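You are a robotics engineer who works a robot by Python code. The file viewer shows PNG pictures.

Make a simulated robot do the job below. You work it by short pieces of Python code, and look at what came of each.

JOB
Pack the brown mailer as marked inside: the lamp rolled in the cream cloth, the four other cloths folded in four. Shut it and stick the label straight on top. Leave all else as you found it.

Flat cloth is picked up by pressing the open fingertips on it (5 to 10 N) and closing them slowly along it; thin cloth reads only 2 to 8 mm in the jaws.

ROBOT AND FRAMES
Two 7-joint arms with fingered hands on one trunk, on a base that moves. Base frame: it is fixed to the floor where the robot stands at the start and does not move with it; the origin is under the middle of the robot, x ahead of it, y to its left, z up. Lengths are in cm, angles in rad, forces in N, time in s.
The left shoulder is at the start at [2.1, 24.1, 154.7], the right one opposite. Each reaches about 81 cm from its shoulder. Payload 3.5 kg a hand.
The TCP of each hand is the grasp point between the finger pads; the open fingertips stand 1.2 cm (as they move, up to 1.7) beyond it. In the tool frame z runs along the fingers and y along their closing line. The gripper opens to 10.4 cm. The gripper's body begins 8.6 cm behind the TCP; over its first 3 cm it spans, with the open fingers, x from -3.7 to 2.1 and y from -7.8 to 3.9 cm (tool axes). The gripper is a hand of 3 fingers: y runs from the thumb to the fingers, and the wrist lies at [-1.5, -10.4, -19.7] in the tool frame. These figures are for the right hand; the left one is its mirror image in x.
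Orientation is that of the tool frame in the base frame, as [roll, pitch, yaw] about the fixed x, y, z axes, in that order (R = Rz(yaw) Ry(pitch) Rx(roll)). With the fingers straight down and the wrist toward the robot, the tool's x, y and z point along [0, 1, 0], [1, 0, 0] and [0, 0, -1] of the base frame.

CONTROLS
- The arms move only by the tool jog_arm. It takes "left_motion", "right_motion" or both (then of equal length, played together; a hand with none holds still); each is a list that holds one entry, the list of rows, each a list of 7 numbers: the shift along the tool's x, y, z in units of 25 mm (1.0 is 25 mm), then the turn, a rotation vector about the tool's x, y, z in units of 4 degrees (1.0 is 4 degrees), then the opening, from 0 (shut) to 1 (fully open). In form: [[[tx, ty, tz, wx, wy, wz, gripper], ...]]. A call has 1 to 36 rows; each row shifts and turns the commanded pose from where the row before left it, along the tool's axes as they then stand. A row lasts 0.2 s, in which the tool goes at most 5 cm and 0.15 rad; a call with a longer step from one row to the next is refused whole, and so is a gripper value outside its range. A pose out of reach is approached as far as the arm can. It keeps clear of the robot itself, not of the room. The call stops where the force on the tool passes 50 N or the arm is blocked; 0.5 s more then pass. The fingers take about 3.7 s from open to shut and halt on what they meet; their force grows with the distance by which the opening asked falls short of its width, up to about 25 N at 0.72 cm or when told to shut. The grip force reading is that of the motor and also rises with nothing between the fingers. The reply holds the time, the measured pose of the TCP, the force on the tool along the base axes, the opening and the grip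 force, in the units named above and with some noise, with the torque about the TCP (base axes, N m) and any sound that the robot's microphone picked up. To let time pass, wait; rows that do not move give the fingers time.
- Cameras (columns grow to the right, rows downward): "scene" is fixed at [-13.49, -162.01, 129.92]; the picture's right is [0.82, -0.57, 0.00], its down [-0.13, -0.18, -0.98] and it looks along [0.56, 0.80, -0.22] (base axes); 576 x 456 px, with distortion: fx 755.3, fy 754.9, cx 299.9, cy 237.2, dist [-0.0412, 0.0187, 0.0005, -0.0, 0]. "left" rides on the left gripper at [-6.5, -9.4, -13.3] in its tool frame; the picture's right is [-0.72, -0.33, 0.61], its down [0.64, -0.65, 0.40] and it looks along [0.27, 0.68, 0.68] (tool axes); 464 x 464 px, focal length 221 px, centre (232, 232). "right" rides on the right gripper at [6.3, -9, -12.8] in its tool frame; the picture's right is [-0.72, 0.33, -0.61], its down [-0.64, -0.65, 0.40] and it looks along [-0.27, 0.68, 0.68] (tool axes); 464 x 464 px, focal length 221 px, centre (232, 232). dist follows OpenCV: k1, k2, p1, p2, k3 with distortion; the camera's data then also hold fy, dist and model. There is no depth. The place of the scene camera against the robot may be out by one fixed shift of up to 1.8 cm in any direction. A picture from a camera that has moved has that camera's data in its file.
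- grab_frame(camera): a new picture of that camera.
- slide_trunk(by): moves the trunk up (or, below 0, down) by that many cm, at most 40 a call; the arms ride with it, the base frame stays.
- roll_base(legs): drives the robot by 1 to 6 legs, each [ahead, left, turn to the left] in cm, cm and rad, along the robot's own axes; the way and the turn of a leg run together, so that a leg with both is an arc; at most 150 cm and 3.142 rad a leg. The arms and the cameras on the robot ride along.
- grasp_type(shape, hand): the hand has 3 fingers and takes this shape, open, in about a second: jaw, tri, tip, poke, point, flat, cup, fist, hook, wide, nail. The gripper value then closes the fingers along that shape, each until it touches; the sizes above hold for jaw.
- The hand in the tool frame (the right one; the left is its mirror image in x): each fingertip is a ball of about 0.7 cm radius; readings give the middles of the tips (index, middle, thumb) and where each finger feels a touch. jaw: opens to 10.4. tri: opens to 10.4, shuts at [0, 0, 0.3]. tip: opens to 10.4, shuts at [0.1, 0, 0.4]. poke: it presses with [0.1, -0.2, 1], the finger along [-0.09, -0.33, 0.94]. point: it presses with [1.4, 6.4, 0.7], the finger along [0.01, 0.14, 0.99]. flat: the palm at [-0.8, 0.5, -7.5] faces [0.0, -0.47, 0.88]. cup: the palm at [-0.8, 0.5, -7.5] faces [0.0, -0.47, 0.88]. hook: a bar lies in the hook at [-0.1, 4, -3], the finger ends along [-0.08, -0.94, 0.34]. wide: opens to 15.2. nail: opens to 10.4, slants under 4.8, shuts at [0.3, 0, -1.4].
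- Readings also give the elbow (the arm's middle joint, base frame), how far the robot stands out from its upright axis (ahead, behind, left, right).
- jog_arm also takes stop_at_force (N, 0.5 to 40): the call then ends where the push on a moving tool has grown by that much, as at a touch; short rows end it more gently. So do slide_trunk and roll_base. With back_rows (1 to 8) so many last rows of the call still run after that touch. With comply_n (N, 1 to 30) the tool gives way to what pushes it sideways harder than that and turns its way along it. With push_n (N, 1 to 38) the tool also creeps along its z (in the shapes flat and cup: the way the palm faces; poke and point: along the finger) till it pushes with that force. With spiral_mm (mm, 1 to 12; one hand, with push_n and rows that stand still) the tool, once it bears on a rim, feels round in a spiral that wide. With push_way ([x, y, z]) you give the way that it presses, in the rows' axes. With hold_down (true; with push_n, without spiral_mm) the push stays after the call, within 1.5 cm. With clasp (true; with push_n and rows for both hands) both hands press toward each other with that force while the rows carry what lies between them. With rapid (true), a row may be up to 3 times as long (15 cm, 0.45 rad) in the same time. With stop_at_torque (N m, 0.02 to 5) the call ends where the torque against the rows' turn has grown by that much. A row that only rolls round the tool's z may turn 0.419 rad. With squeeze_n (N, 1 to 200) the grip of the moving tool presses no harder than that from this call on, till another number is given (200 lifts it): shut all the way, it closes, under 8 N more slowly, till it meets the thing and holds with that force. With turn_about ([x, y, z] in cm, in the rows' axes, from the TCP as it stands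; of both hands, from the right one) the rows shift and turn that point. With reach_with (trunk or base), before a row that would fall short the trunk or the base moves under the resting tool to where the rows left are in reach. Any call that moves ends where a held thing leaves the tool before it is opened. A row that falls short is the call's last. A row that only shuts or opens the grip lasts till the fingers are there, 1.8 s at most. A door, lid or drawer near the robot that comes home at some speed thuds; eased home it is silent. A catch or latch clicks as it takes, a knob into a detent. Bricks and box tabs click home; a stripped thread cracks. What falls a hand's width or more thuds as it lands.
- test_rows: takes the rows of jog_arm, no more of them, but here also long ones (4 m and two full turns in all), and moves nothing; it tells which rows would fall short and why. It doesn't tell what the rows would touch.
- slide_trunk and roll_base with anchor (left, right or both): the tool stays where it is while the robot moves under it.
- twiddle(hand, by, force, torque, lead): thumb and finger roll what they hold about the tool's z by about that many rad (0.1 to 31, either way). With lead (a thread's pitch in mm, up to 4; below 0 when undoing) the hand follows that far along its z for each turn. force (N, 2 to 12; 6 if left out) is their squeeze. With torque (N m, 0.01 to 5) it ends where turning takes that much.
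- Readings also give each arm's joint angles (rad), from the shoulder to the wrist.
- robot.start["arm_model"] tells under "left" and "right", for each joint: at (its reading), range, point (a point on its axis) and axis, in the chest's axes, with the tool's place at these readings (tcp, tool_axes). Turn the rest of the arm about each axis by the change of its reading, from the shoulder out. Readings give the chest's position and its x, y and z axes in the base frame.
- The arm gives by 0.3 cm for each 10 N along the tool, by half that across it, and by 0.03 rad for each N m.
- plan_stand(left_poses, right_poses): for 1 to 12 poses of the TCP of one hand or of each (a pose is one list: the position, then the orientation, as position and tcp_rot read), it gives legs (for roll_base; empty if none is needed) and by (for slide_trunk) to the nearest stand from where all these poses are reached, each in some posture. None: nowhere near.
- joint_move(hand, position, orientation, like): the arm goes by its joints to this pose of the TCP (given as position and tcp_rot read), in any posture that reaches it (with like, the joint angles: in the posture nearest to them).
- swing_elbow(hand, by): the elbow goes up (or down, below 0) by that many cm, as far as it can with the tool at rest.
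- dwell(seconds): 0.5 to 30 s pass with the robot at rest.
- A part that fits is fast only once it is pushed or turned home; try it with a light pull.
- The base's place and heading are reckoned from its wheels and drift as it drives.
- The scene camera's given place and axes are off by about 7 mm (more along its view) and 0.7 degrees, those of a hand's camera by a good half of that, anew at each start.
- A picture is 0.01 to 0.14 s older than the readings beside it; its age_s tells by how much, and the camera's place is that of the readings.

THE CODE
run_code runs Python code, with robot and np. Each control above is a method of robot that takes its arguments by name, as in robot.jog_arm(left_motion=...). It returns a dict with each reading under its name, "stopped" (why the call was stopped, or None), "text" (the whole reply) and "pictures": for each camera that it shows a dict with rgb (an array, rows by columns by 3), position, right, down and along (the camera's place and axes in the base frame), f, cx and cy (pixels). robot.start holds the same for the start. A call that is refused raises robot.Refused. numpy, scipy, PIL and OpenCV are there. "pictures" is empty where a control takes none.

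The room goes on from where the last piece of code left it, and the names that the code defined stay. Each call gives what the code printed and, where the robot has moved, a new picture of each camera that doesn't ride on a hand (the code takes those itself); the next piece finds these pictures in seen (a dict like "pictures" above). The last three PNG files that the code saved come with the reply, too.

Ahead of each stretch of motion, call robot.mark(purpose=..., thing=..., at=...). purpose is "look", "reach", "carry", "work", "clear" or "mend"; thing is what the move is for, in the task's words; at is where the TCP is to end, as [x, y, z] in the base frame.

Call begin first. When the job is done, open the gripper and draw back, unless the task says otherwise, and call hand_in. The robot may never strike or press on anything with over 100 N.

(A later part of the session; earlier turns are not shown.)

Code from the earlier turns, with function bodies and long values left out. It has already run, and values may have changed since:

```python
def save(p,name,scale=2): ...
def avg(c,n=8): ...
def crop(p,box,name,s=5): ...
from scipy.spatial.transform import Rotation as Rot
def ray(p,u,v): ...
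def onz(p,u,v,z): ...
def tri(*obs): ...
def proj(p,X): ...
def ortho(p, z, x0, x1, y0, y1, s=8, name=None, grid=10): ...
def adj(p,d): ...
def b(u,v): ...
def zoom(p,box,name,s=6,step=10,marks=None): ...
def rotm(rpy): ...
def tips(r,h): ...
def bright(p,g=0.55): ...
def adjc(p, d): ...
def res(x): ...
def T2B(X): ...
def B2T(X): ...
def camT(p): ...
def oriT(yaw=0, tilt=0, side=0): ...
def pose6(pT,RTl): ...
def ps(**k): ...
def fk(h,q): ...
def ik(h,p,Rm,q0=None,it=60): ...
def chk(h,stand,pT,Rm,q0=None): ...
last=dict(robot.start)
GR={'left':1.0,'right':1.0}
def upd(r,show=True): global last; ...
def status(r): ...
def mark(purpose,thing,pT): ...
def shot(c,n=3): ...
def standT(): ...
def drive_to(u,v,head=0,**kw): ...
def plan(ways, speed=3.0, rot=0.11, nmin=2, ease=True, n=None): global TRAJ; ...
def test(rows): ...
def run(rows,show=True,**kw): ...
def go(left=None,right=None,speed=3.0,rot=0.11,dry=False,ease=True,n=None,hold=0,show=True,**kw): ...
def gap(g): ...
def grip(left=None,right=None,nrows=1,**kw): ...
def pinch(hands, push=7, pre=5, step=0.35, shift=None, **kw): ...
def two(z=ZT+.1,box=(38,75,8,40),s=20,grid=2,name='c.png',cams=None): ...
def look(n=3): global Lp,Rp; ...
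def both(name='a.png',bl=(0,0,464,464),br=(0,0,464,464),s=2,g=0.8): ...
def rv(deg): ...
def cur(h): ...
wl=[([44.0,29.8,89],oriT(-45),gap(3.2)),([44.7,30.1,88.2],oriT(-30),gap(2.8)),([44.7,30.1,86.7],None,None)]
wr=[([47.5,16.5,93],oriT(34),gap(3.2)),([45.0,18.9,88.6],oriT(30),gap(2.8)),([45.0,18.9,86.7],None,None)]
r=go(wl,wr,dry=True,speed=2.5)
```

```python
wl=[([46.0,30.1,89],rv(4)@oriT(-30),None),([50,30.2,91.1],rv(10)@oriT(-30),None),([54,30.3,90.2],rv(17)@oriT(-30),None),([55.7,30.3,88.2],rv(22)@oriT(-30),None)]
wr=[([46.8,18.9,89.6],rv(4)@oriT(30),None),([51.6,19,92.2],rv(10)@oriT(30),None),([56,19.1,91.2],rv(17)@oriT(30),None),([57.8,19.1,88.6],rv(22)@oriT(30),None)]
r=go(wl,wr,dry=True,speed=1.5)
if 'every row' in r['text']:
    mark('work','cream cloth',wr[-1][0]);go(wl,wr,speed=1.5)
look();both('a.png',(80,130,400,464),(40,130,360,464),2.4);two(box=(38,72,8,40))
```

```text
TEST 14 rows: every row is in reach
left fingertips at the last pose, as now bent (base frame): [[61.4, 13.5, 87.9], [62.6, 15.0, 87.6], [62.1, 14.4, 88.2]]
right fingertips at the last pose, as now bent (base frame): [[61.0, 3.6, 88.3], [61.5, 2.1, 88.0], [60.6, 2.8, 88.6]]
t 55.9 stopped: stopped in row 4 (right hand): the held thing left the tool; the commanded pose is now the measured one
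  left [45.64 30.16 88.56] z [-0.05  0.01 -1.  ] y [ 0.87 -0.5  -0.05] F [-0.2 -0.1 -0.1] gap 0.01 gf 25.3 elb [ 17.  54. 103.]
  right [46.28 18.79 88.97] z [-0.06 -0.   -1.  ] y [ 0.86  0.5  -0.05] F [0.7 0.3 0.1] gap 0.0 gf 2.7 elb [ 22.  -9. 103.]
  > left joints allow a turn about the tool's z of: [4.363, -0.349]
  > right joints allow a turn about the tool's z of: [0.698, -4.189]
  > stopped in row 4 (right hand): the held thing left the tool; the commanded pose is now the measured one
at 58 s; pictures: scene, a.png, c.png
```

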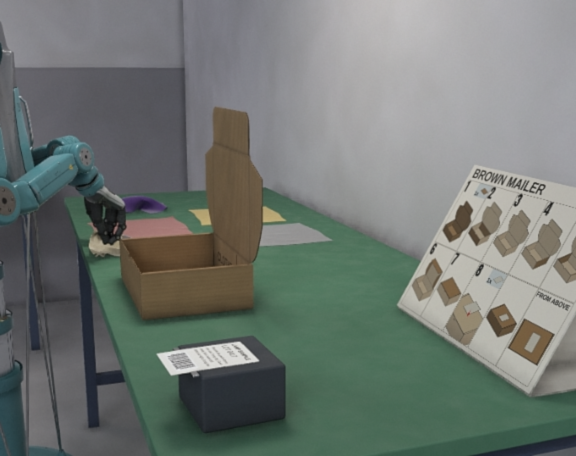

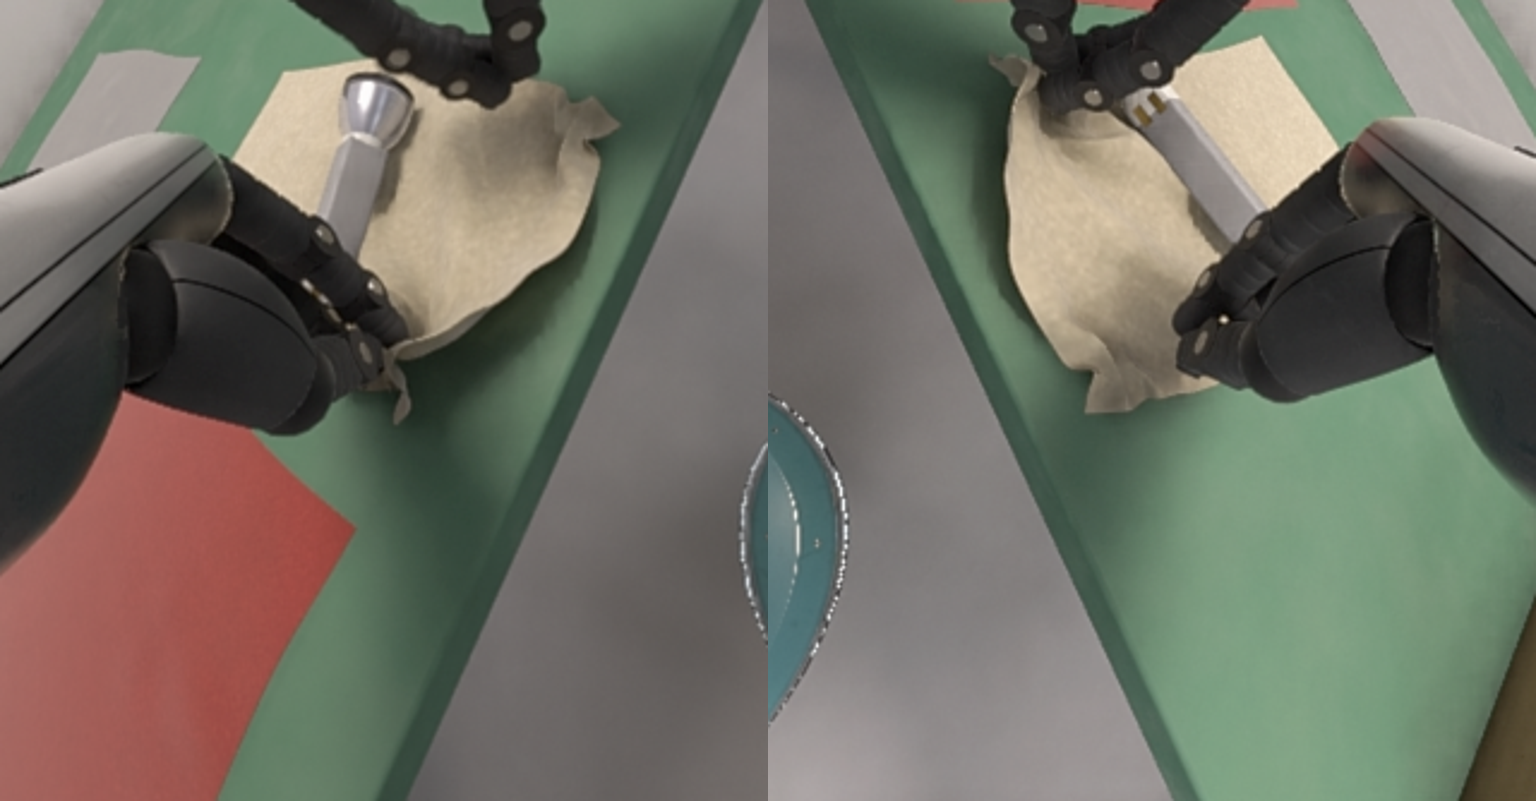

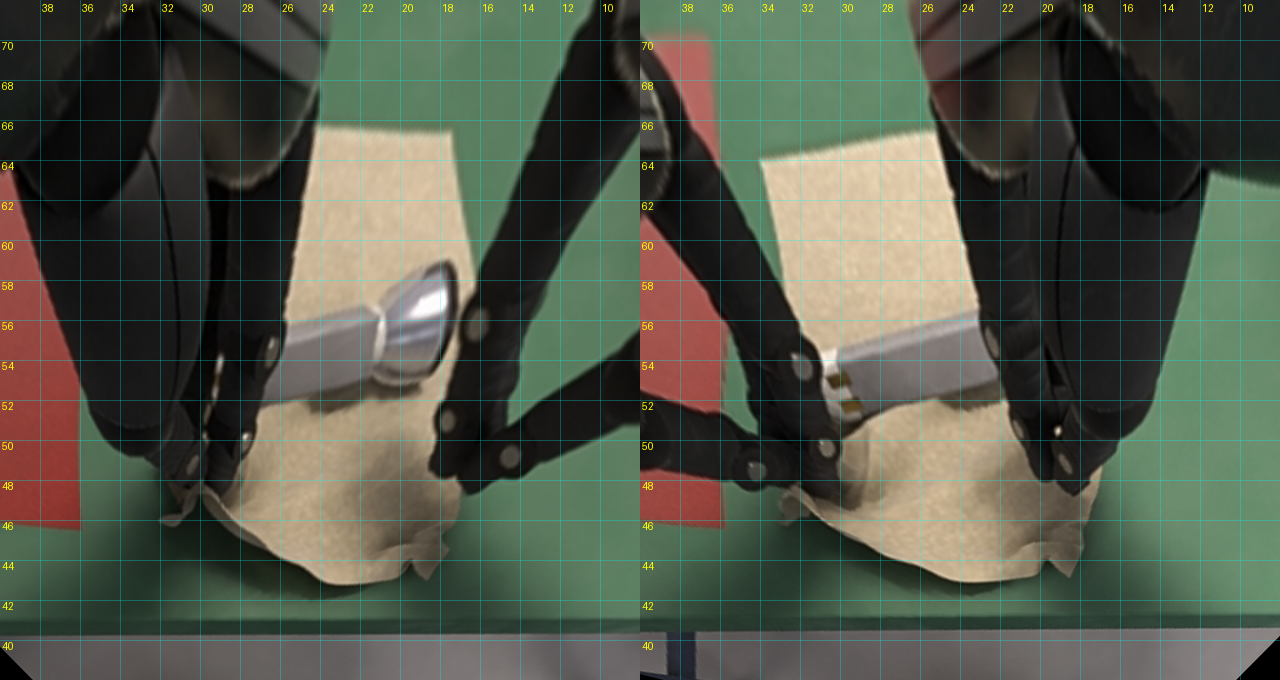

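```python
GR['right']=0
wr=[([46.1,19.1,88.6],oriT(24),gap(3.2)),([46.0,19.3,86.5],oriT(24),None)]
r=go(right=wr,dry=True,speed=1.5)
if 'every row' in r['text']:
    mark('mend','cream cloth',wr[-1][0]);go(right=wr,speed=1.5,squeeze_n=200,show=False)
    look();both('b.png',(80,130,400,464),(40,130,360,464),2.4)
    pinch(['right'],pre=3);print(last['right_fingertips'])
look();both('a.png',(80,130,400,464),(40,130,360,464),2.4);two(box=(38,72,8,40))
```

```text
TEST 9 rows: every row is in reach
right fingertips at the last pose, as now bent (base frame): [[49.9, 7.2, 86.1], [49.9, 5.4, 86.1], [49.0, 6.2, 86.2]]
t 70.1 stopped: None
  left [45.61 30.14 88.57] z [-0.05  0.01 -1.  ] y [ 0.87 -0.5  -0.05] F [ 0.  -0.4  0.2] gap 0.01 gf 24.8 elb [ 17.  54. 103.]
  right [46.08 19.29 85.67] z [ 0.  0. -1.] y [0.92 0.4  0.  ] F [ 0.8 -1.2  7.5] gap 0.53 gf 24.5 elb [ 19.  -8. 103.]
  > left_mean force: [-0.15, -0.36, -0.13]
  > right_mean force: [0.51, -0.34, 6.37]
  > right_touch: [[0.6, 0.71, 1.05], -, -]
  > right joints allow a turn about the tool's z of: [0.524, -4.014]
[[0.92, 0.56, 0.24], [-1.12, 0.58, 0.27], [0.06, -0.28, -0.06]]
at 72 s; pictures: scene, b.png, a.png, c.png
```

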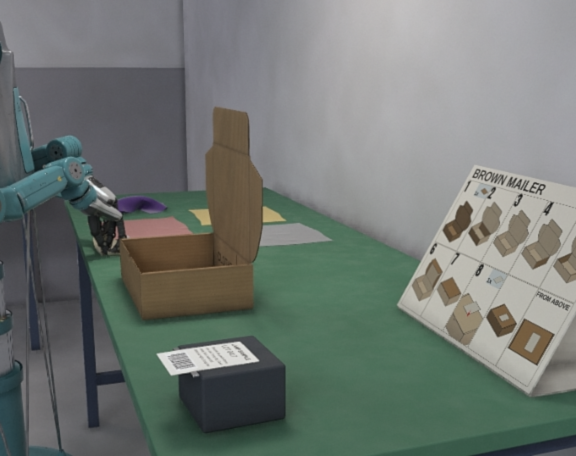

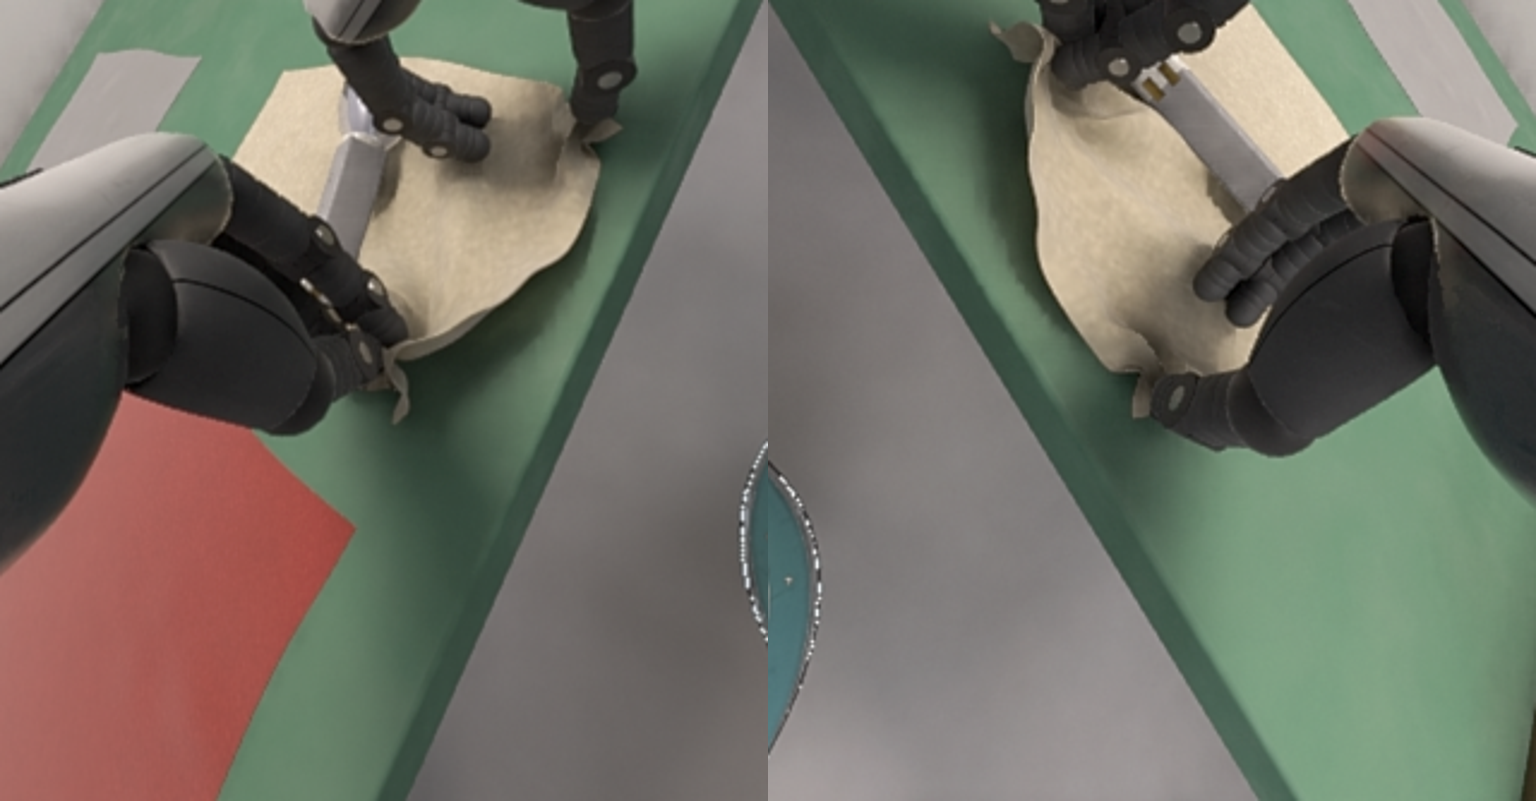

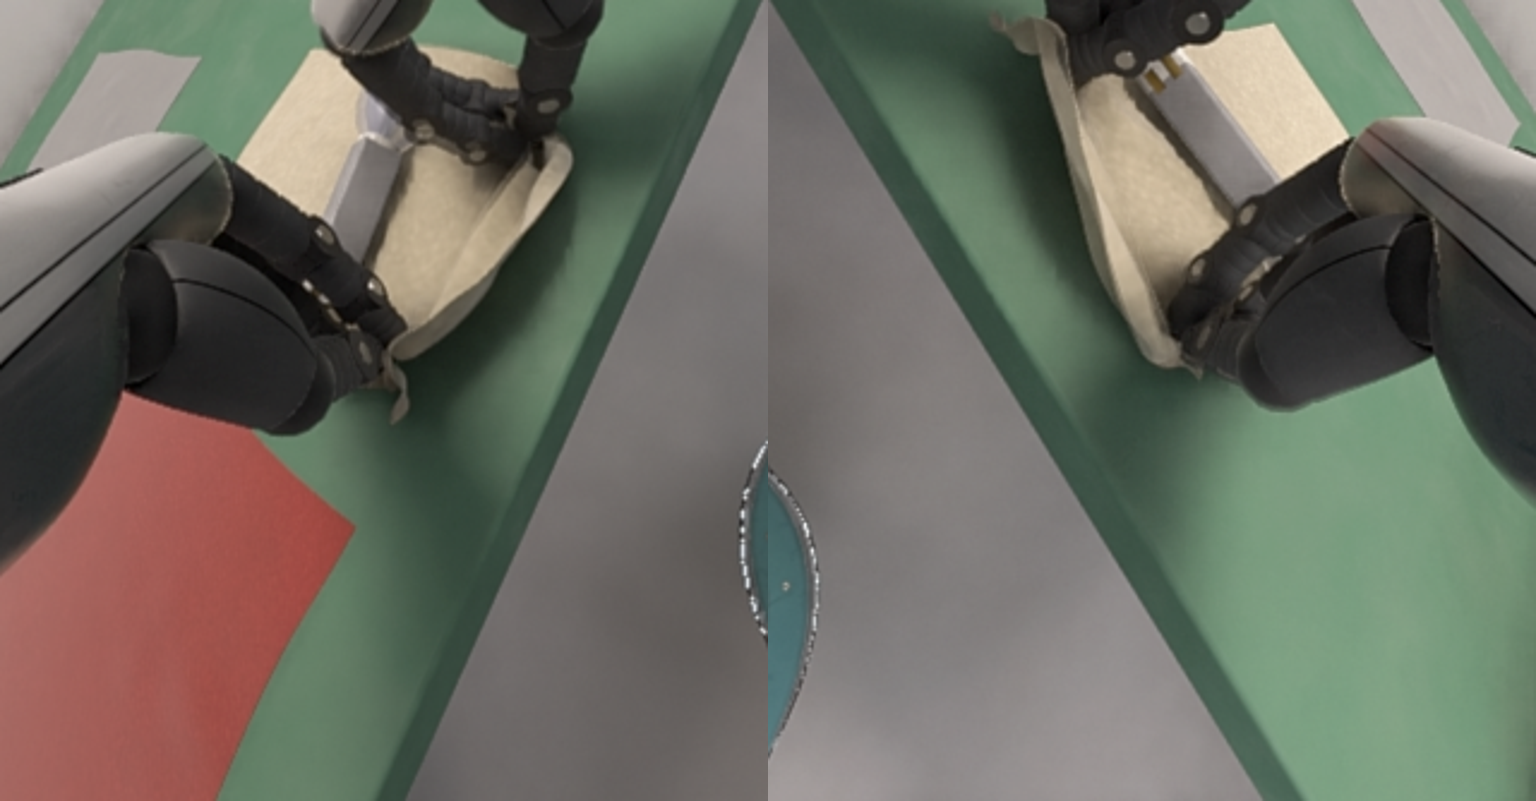

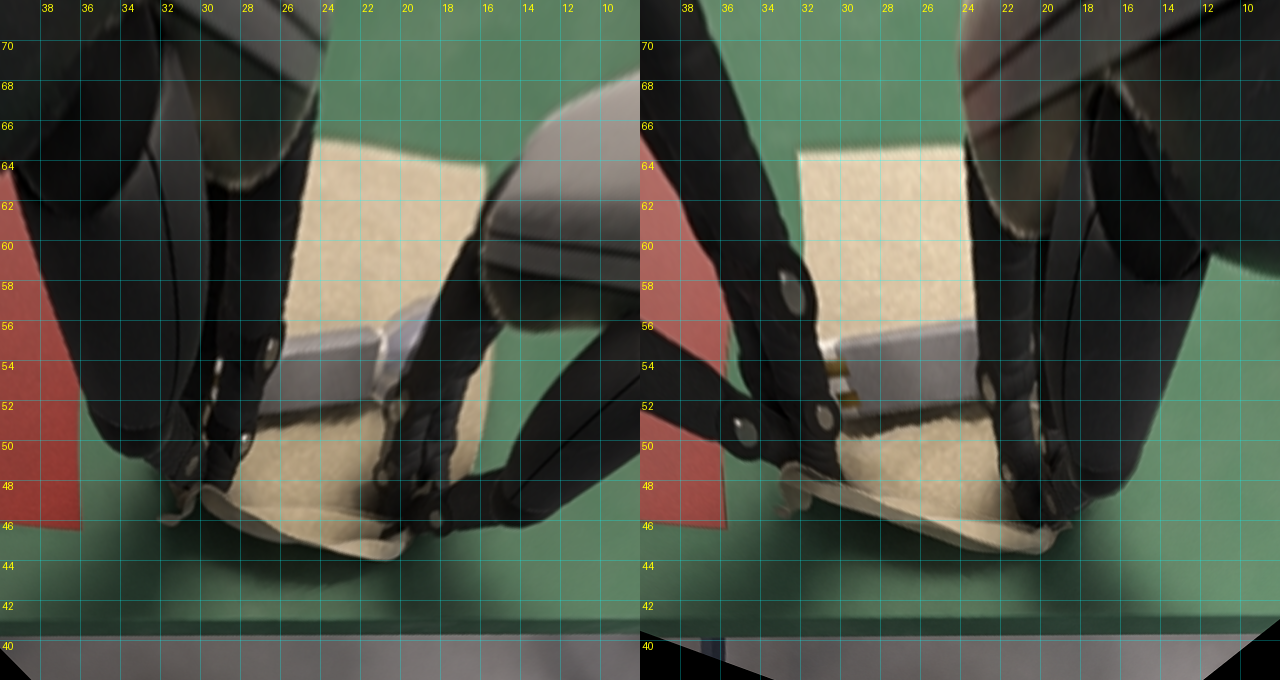

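```python
wl=[([46.8,30.1,89.6],rv(6)@oriT(-30),None),([50,30.2,91.0],rv(11)@oriT(-30),None),([53.6,30.3,90.2],rv(17)@oriT(-30),None),([55.5,30.3,88.3],rv(22)@oriT(-30),None)]
wr=[([47.3,19.2,88.8],rv(4)@oriT(24),None),([50.5,19.1,91.0],rv(10)@oriT(26),None),([54,19.0,90.8],rv(17)@oriT(28),None),([56.0,19.0,89.1],rv(22)@oriT(30),None)]
r=go(wl,wr,dry=True,speed=1.3)
if 'every row' in r['text']:
    mark('work','cream cloth',wr[-1][0]);go(wl,wr,speed=1.3)
look();both('a.png',(80,130,400,464),(40,130,360,464),2.4);two(box=(38,72,8,40))
```

```text
TEST 13 rows: every row is in reach
left fingertips at the last pose, as now bent (base frame): [[61.3, 13.5, 88.0], [62.5, 14.9, 87.7], [61.9, 14.4, 88.3]]
right fingertips at the last pose, as now bent (base frame): [[58.8, 3.9, 89.3], [60.0, 2.7, 88.3], [59.4, 3.3, 89.1]]
t 77.6 stopped: None
  left [55.53 30.24 88.28] z [-0.37  0.   -0.93] y [ 0.8  -0.5  -0.32] F [-0.2 -0.3  0.7] gap 0.01 gf 24.9 elb [ 33.  53. 105.]
  right [55.95 19.07 89.22] z [-0.38 -0.   -0.93] y [ 0.8   0.5  -0.33] F [0.9 0.  0.5] gap 0.16 gf 24.8 elb [ 34.  -5. 106.]
  > left joints allow a turn about the tool's z of: [1.571, -1.222]
  > right joints allow a turn about the tool's z of: [1.222, -1.571]
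at 79 s; pictures: scene, a.png, c.png
```

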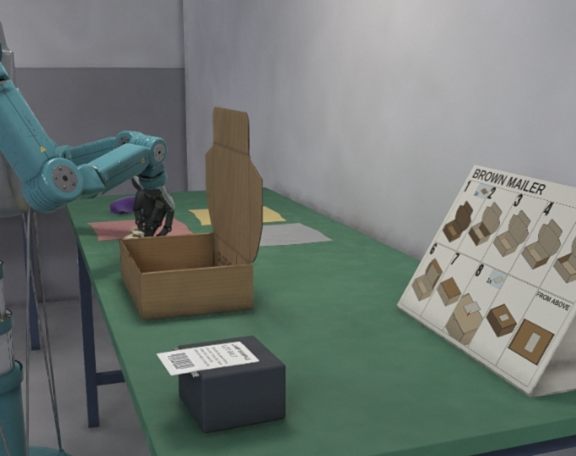

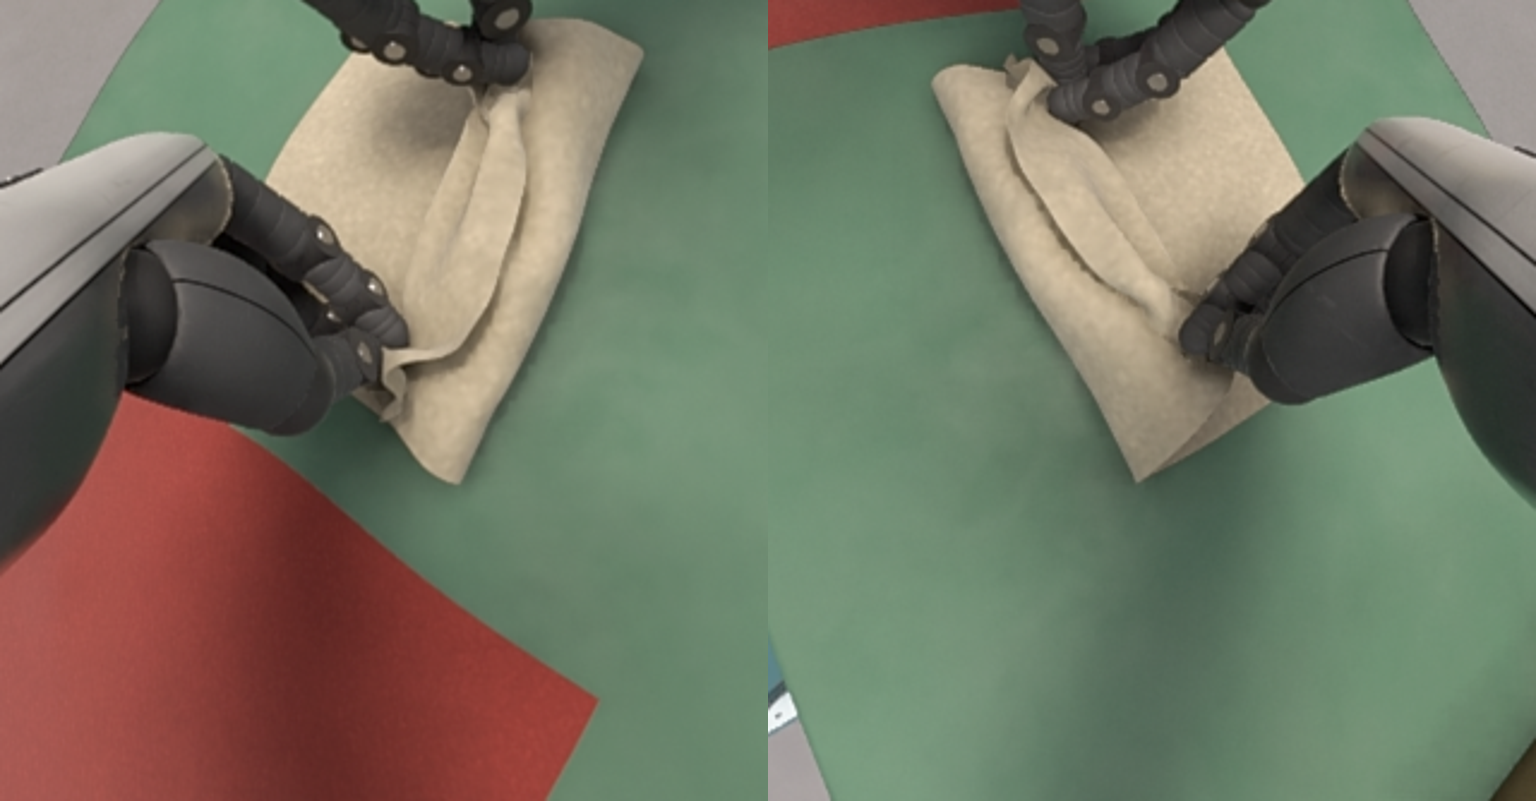

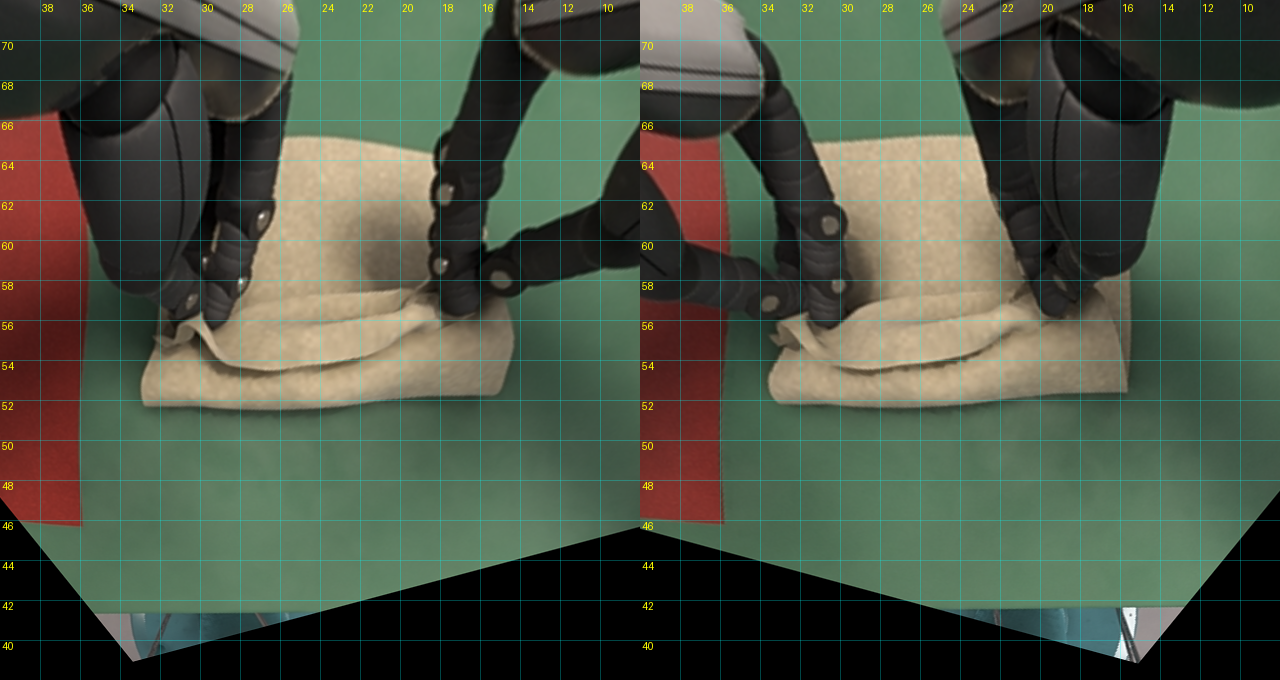

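```python
wl=[([56.1,30.4,87.6],None,None),([56.2,30.5,86.9],None,None)]
wr=[([56.8,18.9,88.4],None,None),([57.1,18.8,87.6],None,None)]
mark('work','cream cloth',wr[-1][0]);go(wl,wr,speed=0.8,hold=1)
look();both('b.png',(80,130,400,464),(40,130,360,464),2.4)
```

```text
t 80.8 stopped: None
  left [56.16 30.53 86.92] z [-0.37  0.   -0.93] y [ 0.8  -0.5  -0.32] F [-0.1 -0.9  0.7] gap 0.01 gf 25.0 elb [ 33.  53. 105.]
  right [57.15 18.82 87.54] z [-0.37 -0.   -0.93] y [ 0.8   0.5  -0.32] F [ 1.  -0.   1.4] gap 0.16 gf 24.6 elb [ 34.  -4. 106.]
  > left joints allow a turn about the tool's z of: [1.396, -1.222]
  > right joints allow a turn about the tool's z of: [1.396, -1.396]
at 83 s; pictures: scene, b.png
```

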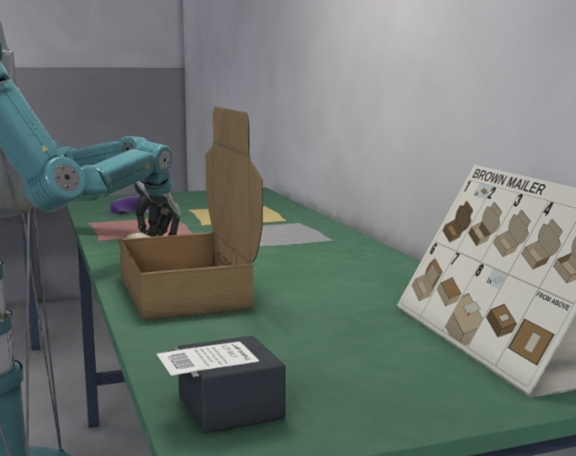

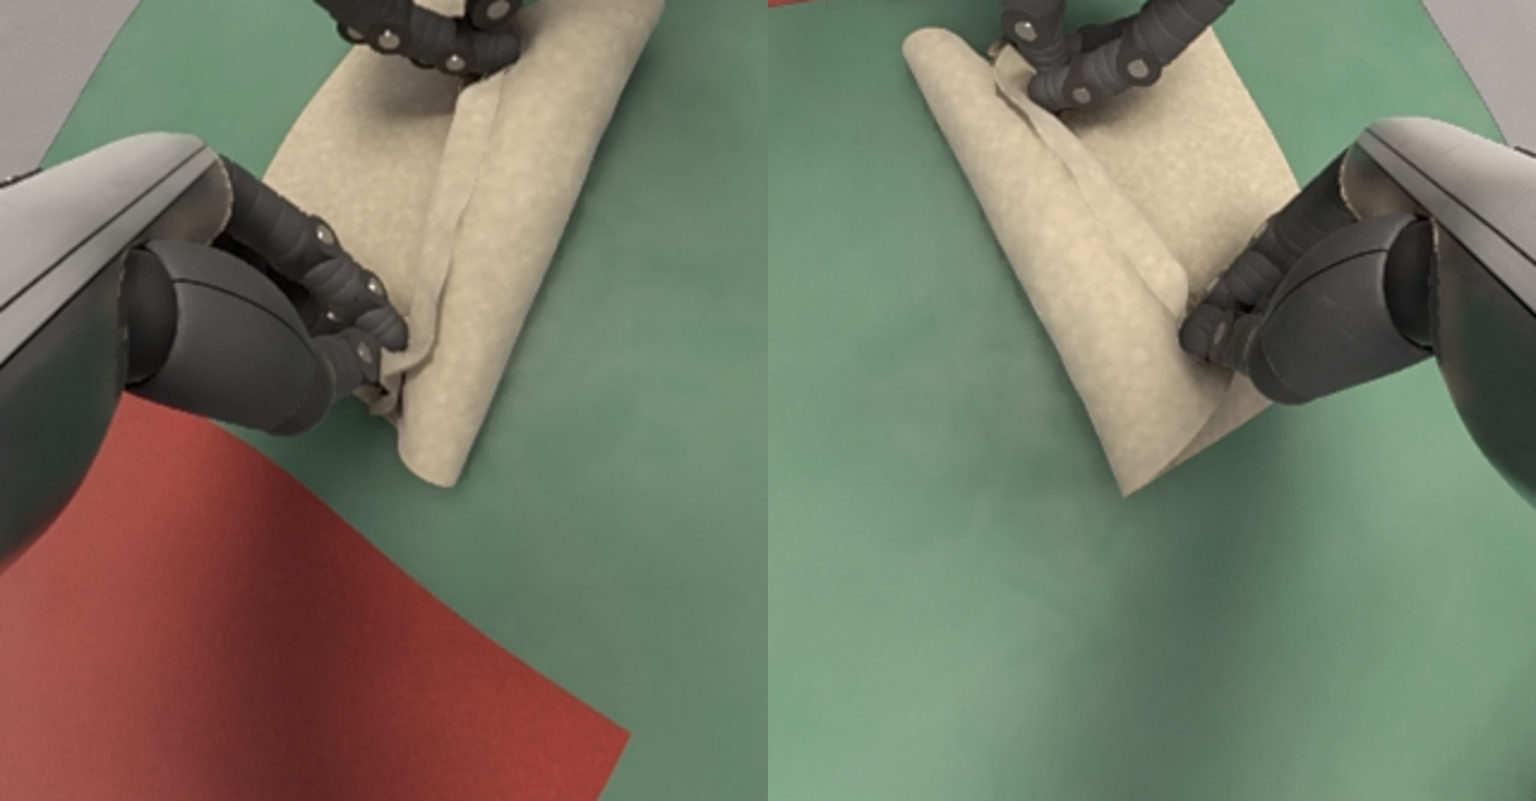

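```python
wl=[([56.9,30.4,86.9],None,gap(1.6)),([57.0,30.4,86.9],None,gap(1.9)),([57.8,32.0,89.5],None,gap(2)),([57,34,93],rv(8)@oriT(-30),None)]
wr=[([57.9,18.9,87.5],None,gap(1.6)),([58.0,18.9,87.5],None,gap(1.9)),([58.6,17.5,90],None,gap(2)),([56,16,95],rv(8)@oriT(30),None)]
mark('clear','cream cloth',wr[-1][0]);go(wl,wr,speed=1.3)
look();both('a.png',(80,130,400,464),(40,130,360,464),2.4);two(box=(42,72,8,40))
```

```text
t 85.7 stopped: None
  left [56.96 34.01 93.02] z [-0.14 -0.   -0.99] y [ 0.86 -0.5  -0.12] F [ 0.  -0.4  0.2] gap 2.03 gf 0.1 elb [ 31.  57. 105.]
  right [55.98 15.99 94.99] z [-0.14 -0.   -0.99] y [ 0.86  0.5  -0.12] F [0.5 0.2 0.1] gap 1.96 gf 0.2 elb [ 32.  -9. 106.]
  > left joints allow a turn about the tool's z of: [3.316, -1.396]
  > right joints allow a turn about the tool's z of: [1.047, -3.491]
at 86 s; pictures: scene, a.png, c.png
```

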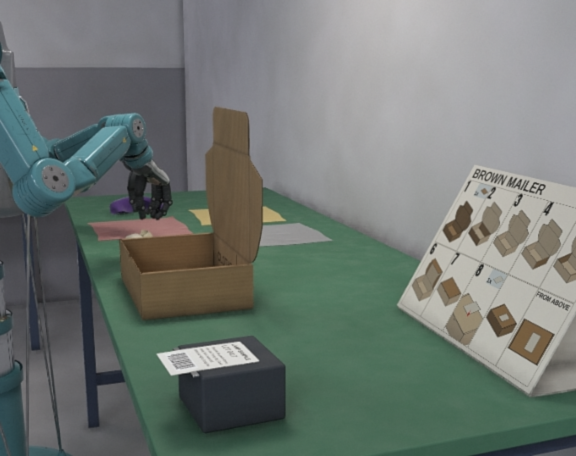

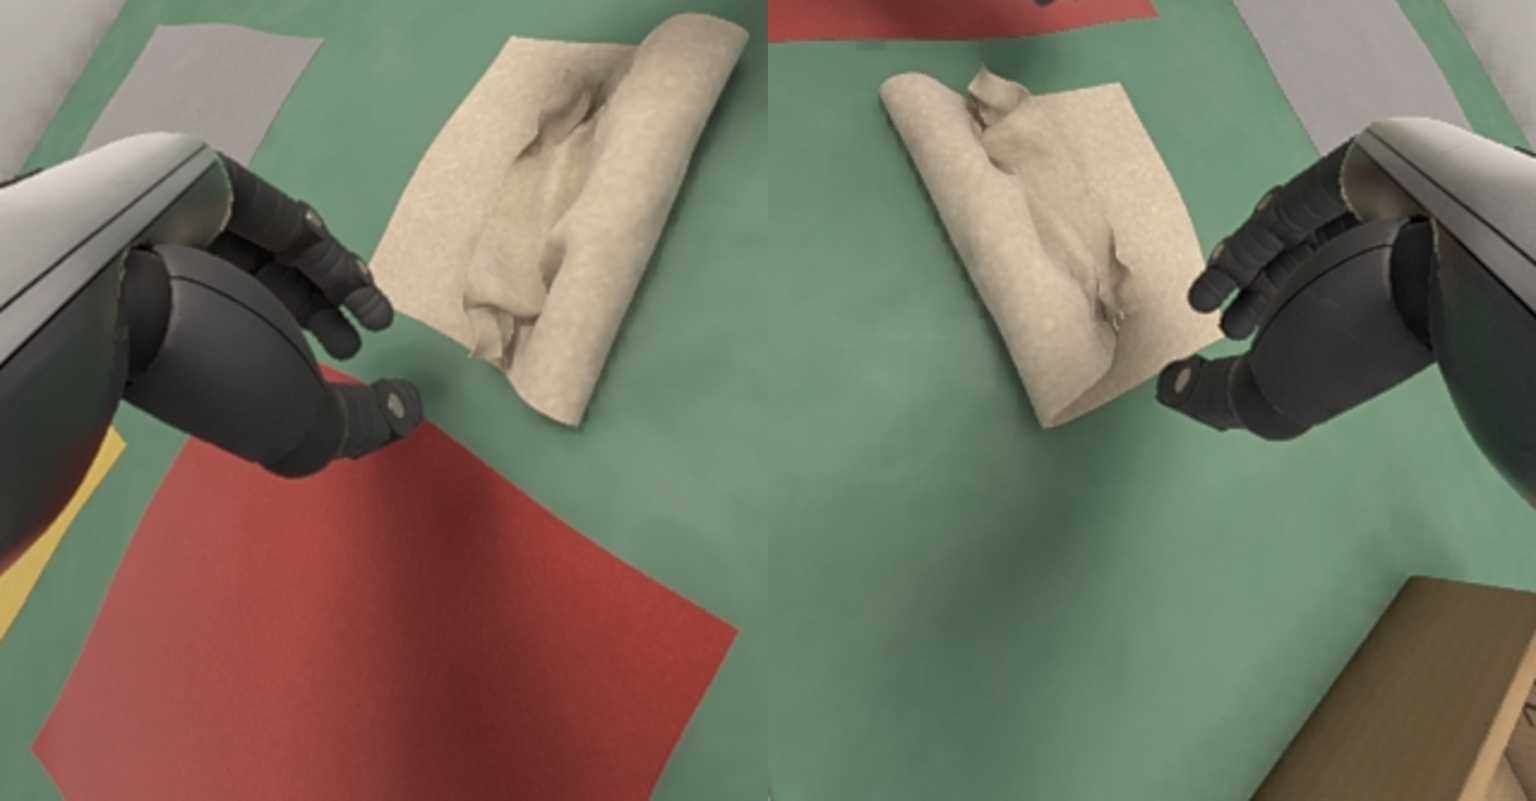

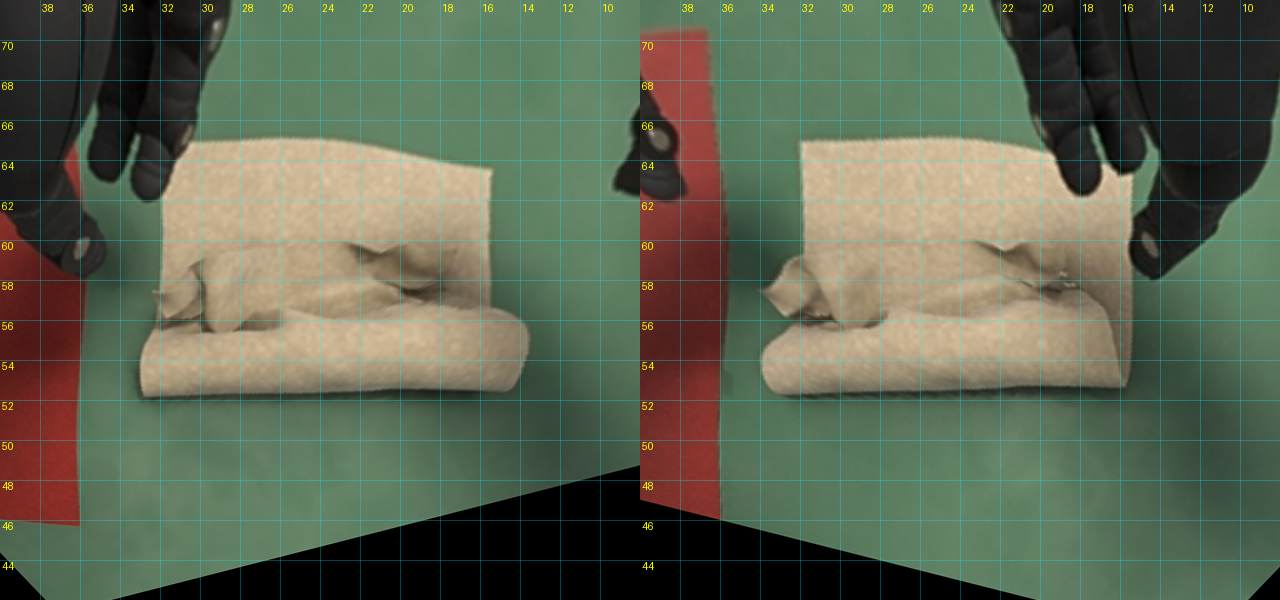

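```python
def flatpose(h,tip,yaw,inc,tc=None):
    Rm=rv(inc)@oriT(yaw,28)
    tc=np.array([0.3 if h=='left' else -0.3,10.6,-1.9]) if tc is None else tc
    return np.array(tip)-Rm@tc,Rm
for h,yw,v in(('left',-20,23),('left',-30,23),('left',-40,22),('right',30,27),('right',40,27)):
    p0,R0=flatpose(h,[56.5,v,88.2],yw,11);p1,_=flatpose(h,[78.5,v,86.3],yw,11)
    w=[(p0+[0,0,4],R0,None),(p0,None,None),(p1,None,None)]
    print(h,yw,p0,p1);go(**{h:w},dry=True,speed=3)
```

```text
left -20 [47.319 25.614 83.206] [69.319 25.614 81.306]
TEST 16 rows: every row is in reach
left fingertips at the last pose, as now bent (base frame): [[74.8, 4.9, 81.4], [75.7, 6.2, 81.3], [72.4, 7.2, 80.5]]
left -30 [47.885 26.974 83.096] [69.885 26.974 81.196]
TEST 16 rows: every row is in reach
left fingertips at the last pose, as now bent (base frame): [[75.4, 5.9, 81.4], [76.6, 7.1, 81.2], [73.4, 8.5, 80.3]]
left -40 [48.674 27.213 82.943] [70.674 27.213 81.043]
TEST 16 rows: every row is in reach
left fingertips at the last pose, as now bent (base frame): [[75.9, 5.8, 81.3], [77.3, 6.7, 81.1], [74.5, 8.7, 80.2]]
right 30 [47.885 23.026 83.096] [69.885 23.026 81.196]
TEST 16 rows: every row is in reach
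right fingertips at the last pose, as now bent (base frame): [[75.0, 4.7, 81.4], [75.4, 3.0, 81.3], [71.9, 3.4, 80.4]]
right 40 [48.674 21.787 82.943] [70.674 21.787 81.043]
TEST 16 rows: every row is in reach
right fingertips at the last pose, as now bent (base frame): [[75.2, 3.5, 81.3], [75.9, 2.0, 81.1], [72.4, 1.7, 80.2]]
at 86 s; pictures: scene
```

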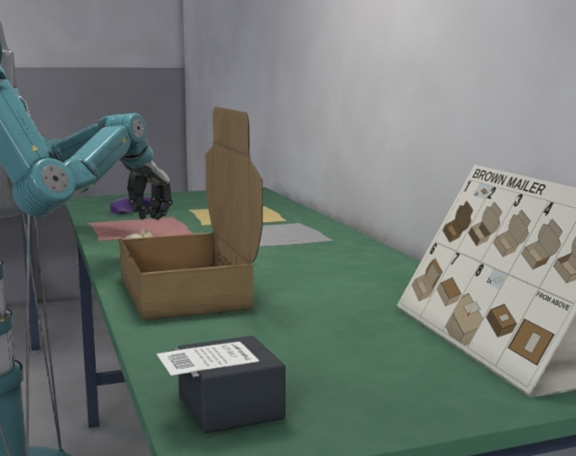

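```python
mark('reach','cream cloth',cur('left')[0])
r=upd(robot.grasp_type(shape='flat',hand='left'));GR['left']=1.0;print(last['left_fingertips'])
tp=np.array(last['left_fingertips']);nn=np.array([0,-0.47,0.88]);dd=np.array([0,0.88,0.47]);print('normal',tp@nn,'along',tp@dd,'palm',np.array([0.8,0.5,-7.5])@nn)
```

```text
t 86.6 stopped: None
  left [56.96 34.01 93.03] z [-0.14 -0.   -0.99] y [ 0.86 -0.5  -0.12] F [ 0.  -0.4  0.2] gap 9.59 gf 0.0 elb [ 31.  57. 105.]
  right [55.98 16.01 94.99] z [-0.14 -0.   -0.99] y [ 0.86  0.5  -0.12] F [ 0.5  0.2 -0.1] gap 1.96 gf 0.1 elb [ 32.  -9. 106.]
[[-1.1, 9.15, -1.92], [1.1, 10.17, -1.53], [-4.55, 5.47, -4.6]]
normal [-5.99  -6.126 -6.619] along [7.15  8.231 2.652] palm -6.835
at 87 s; pictures: scene
```

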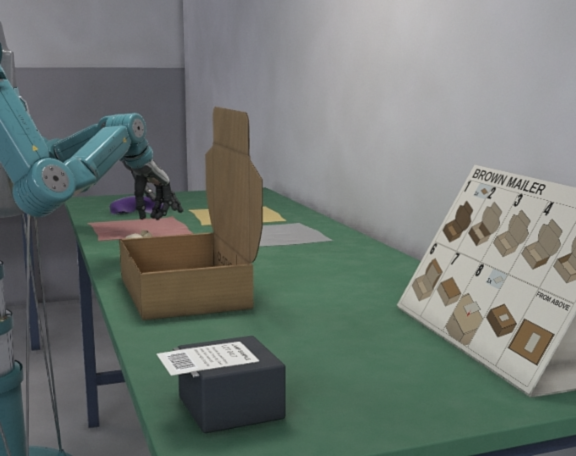

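```python
def ru(deg): return Rot.from_euler('x',deg,degrees=True).as_matrix()   # + : left side goes up
tc=np.array([0,9.66,-1.72])
RF=ru(-6)@rv(11)@oriT(-20,28)
p0=np.array([56.0,24.7,90.2])-RF@tc
wl=[(p0+[2,3,3],RF,None),(p0,None,None)]
wr=[([58,8,95],oriT(50),gap(3)),([59,7,95],oriT(55),gap(3))]
r=go(wl,wr,dry=True)
if 'every row' in r['text']:
    mark('reach','cream cloth',p0);go(wl,wr,speed=2.5)
print(B2T(tips(last,'left')),last['left_fingertips'])
look();both('a.png',(60,100,400,464),(0,40,300,340),2.4)
```

```text
TEST 9 rows: every row is in reach
left fingertips at the last pose, as now bent (base frame): [[59.5, 8.4, 90.3], [61.7, 9.5, 90.0], [54.1, 8.5, 92.1]]
right fingertips at the last pose, as now bent (base frame): [[59.6, -7.4, 94.6], [60.7, -8.7, 94.6], [57.3, -10.1, 94.7]]
t 88.8 stopped: None
  left [47.74 26.85 85.39] z [ 0.26 -0.26 -0.93] y [ 0.9  -0.27  0.33] F [-0.4  0.2  0.8] gap 0.0 gf 0.0 elb [ 11.  52. 104.]
  right [58.97  6.9  95.04] z [ 0. -0. -1.] y [ 0.57  0.82 -0.  ] F [0.2 0.6 0.5] gap 2.89 gf 0.0 elb [ 31. -18. 111.]
  > left joints allow a turn about the tool's z of: [1.92, -0.175]
  > right joints allow a turn about the tool's z of: [2.094, -2.967]
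[[55.366 23.705 91.023]
 [57.129 25.485 90.554]
 [50.263 22.832 92.295]] [[-1.27, 9.61, -2.42], [1.05, 10.57, -1.98], [-4.0, 5.65, -4.72]]
at 89 s; pictures: scene, a.png
```

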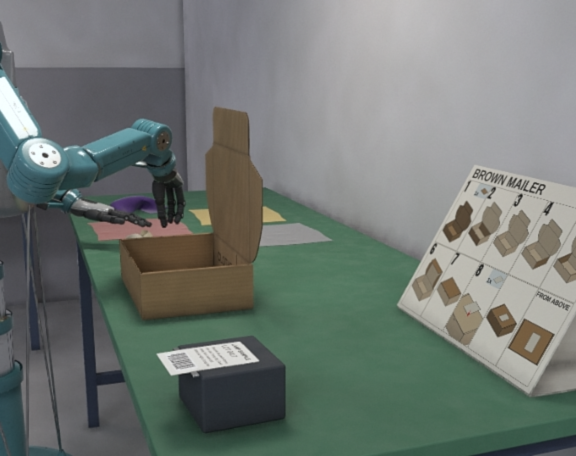

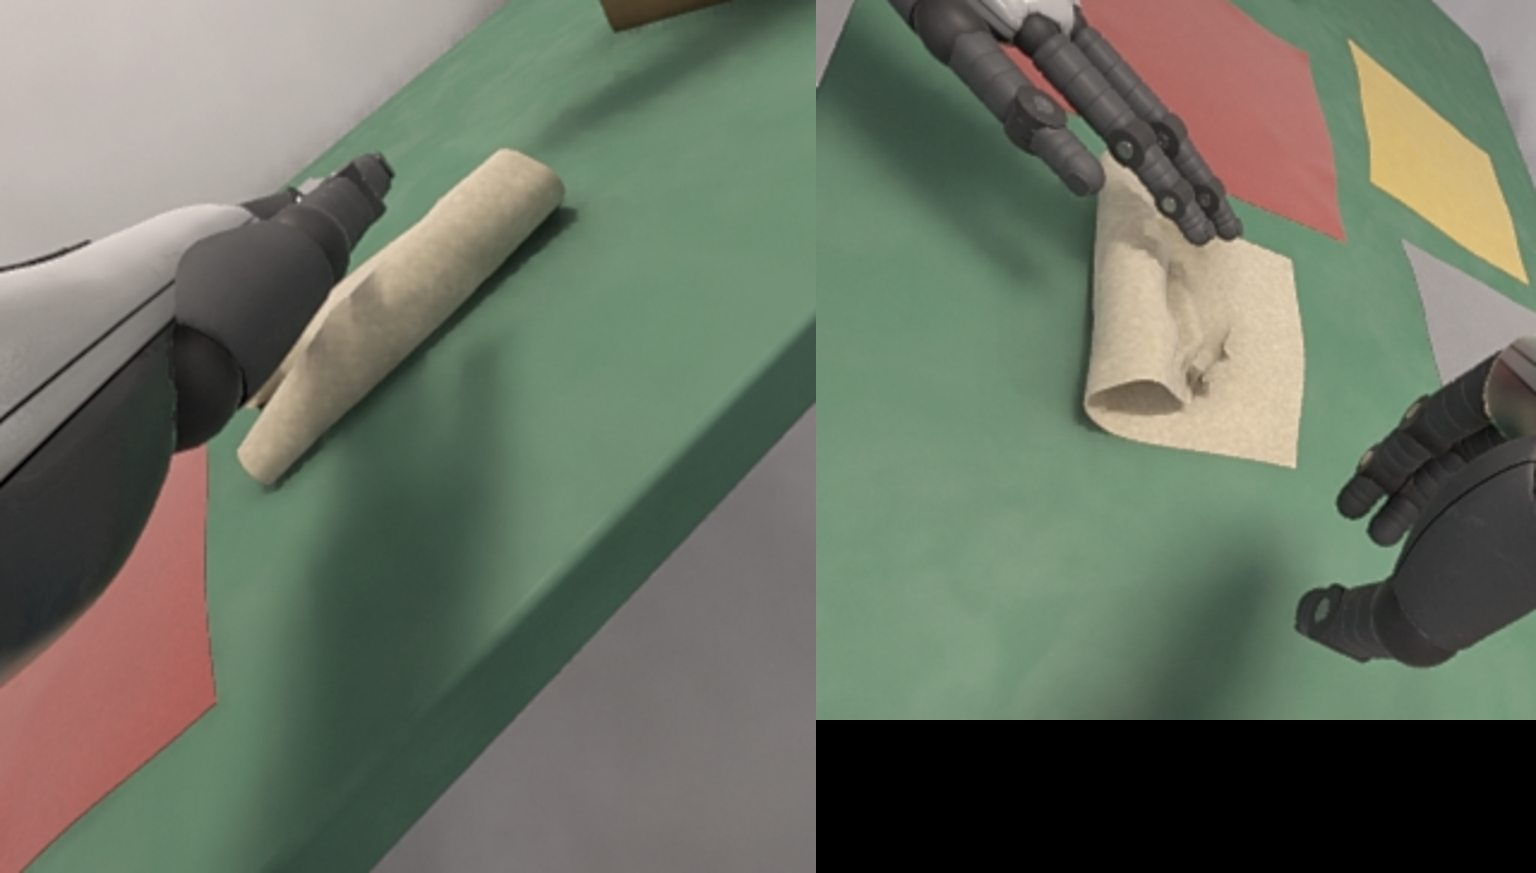

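```python
p,Rm=cur('left')
mark('work','lamp rolled in the cream cloth',p+[6.5,0,-2.6])
go([(p+[0.4,0,-1.3],None,None)],speed=1,show=False)
def line(h,d,n,g=None):
    Rm=cur(h)[1];x=Rm.T@np.array(d,float)/n/2.5
    return [[float(x[0]),float(x[1]),float(x[2]),0,0,0,GR[h] if g is None else g]]*n
rows={'left':line('left',[0,0,0],6)+line('left',[6,0,-0.55],15)}
run(rows,push_n=3);print(B2T(tips(last,'left')))
look();both('a.png',(60,100,400,464),(0,40,300,340),2.4)
```

```text
t 94.5 stopped: None
  left [53.72 26.61 81.17] z [ 0.26 -0.26 -0.93] y [ 0.9  -0.27  0.33] F [-0.4  0.5  2. ] gap 0.0 gf 0.1 elb [ 17.  51. 102.]
  right [58.96  6.91 95.04] z [ 0. -0. -1.] y [ 0.58  0.82 -0.  ] F [0.3 0.7 0.1] gap 2.89 gf 0.0 elb [ 31. -18. 111.]
  > left joints allow a turn about the tool's z of: [5.585, -0.175]
[[61.345 23.462 86.803]
 [63.108 25.243 86.334]
 [56.241 22.59  88.075]]
at 94 s; pictures: scene, a.png
```

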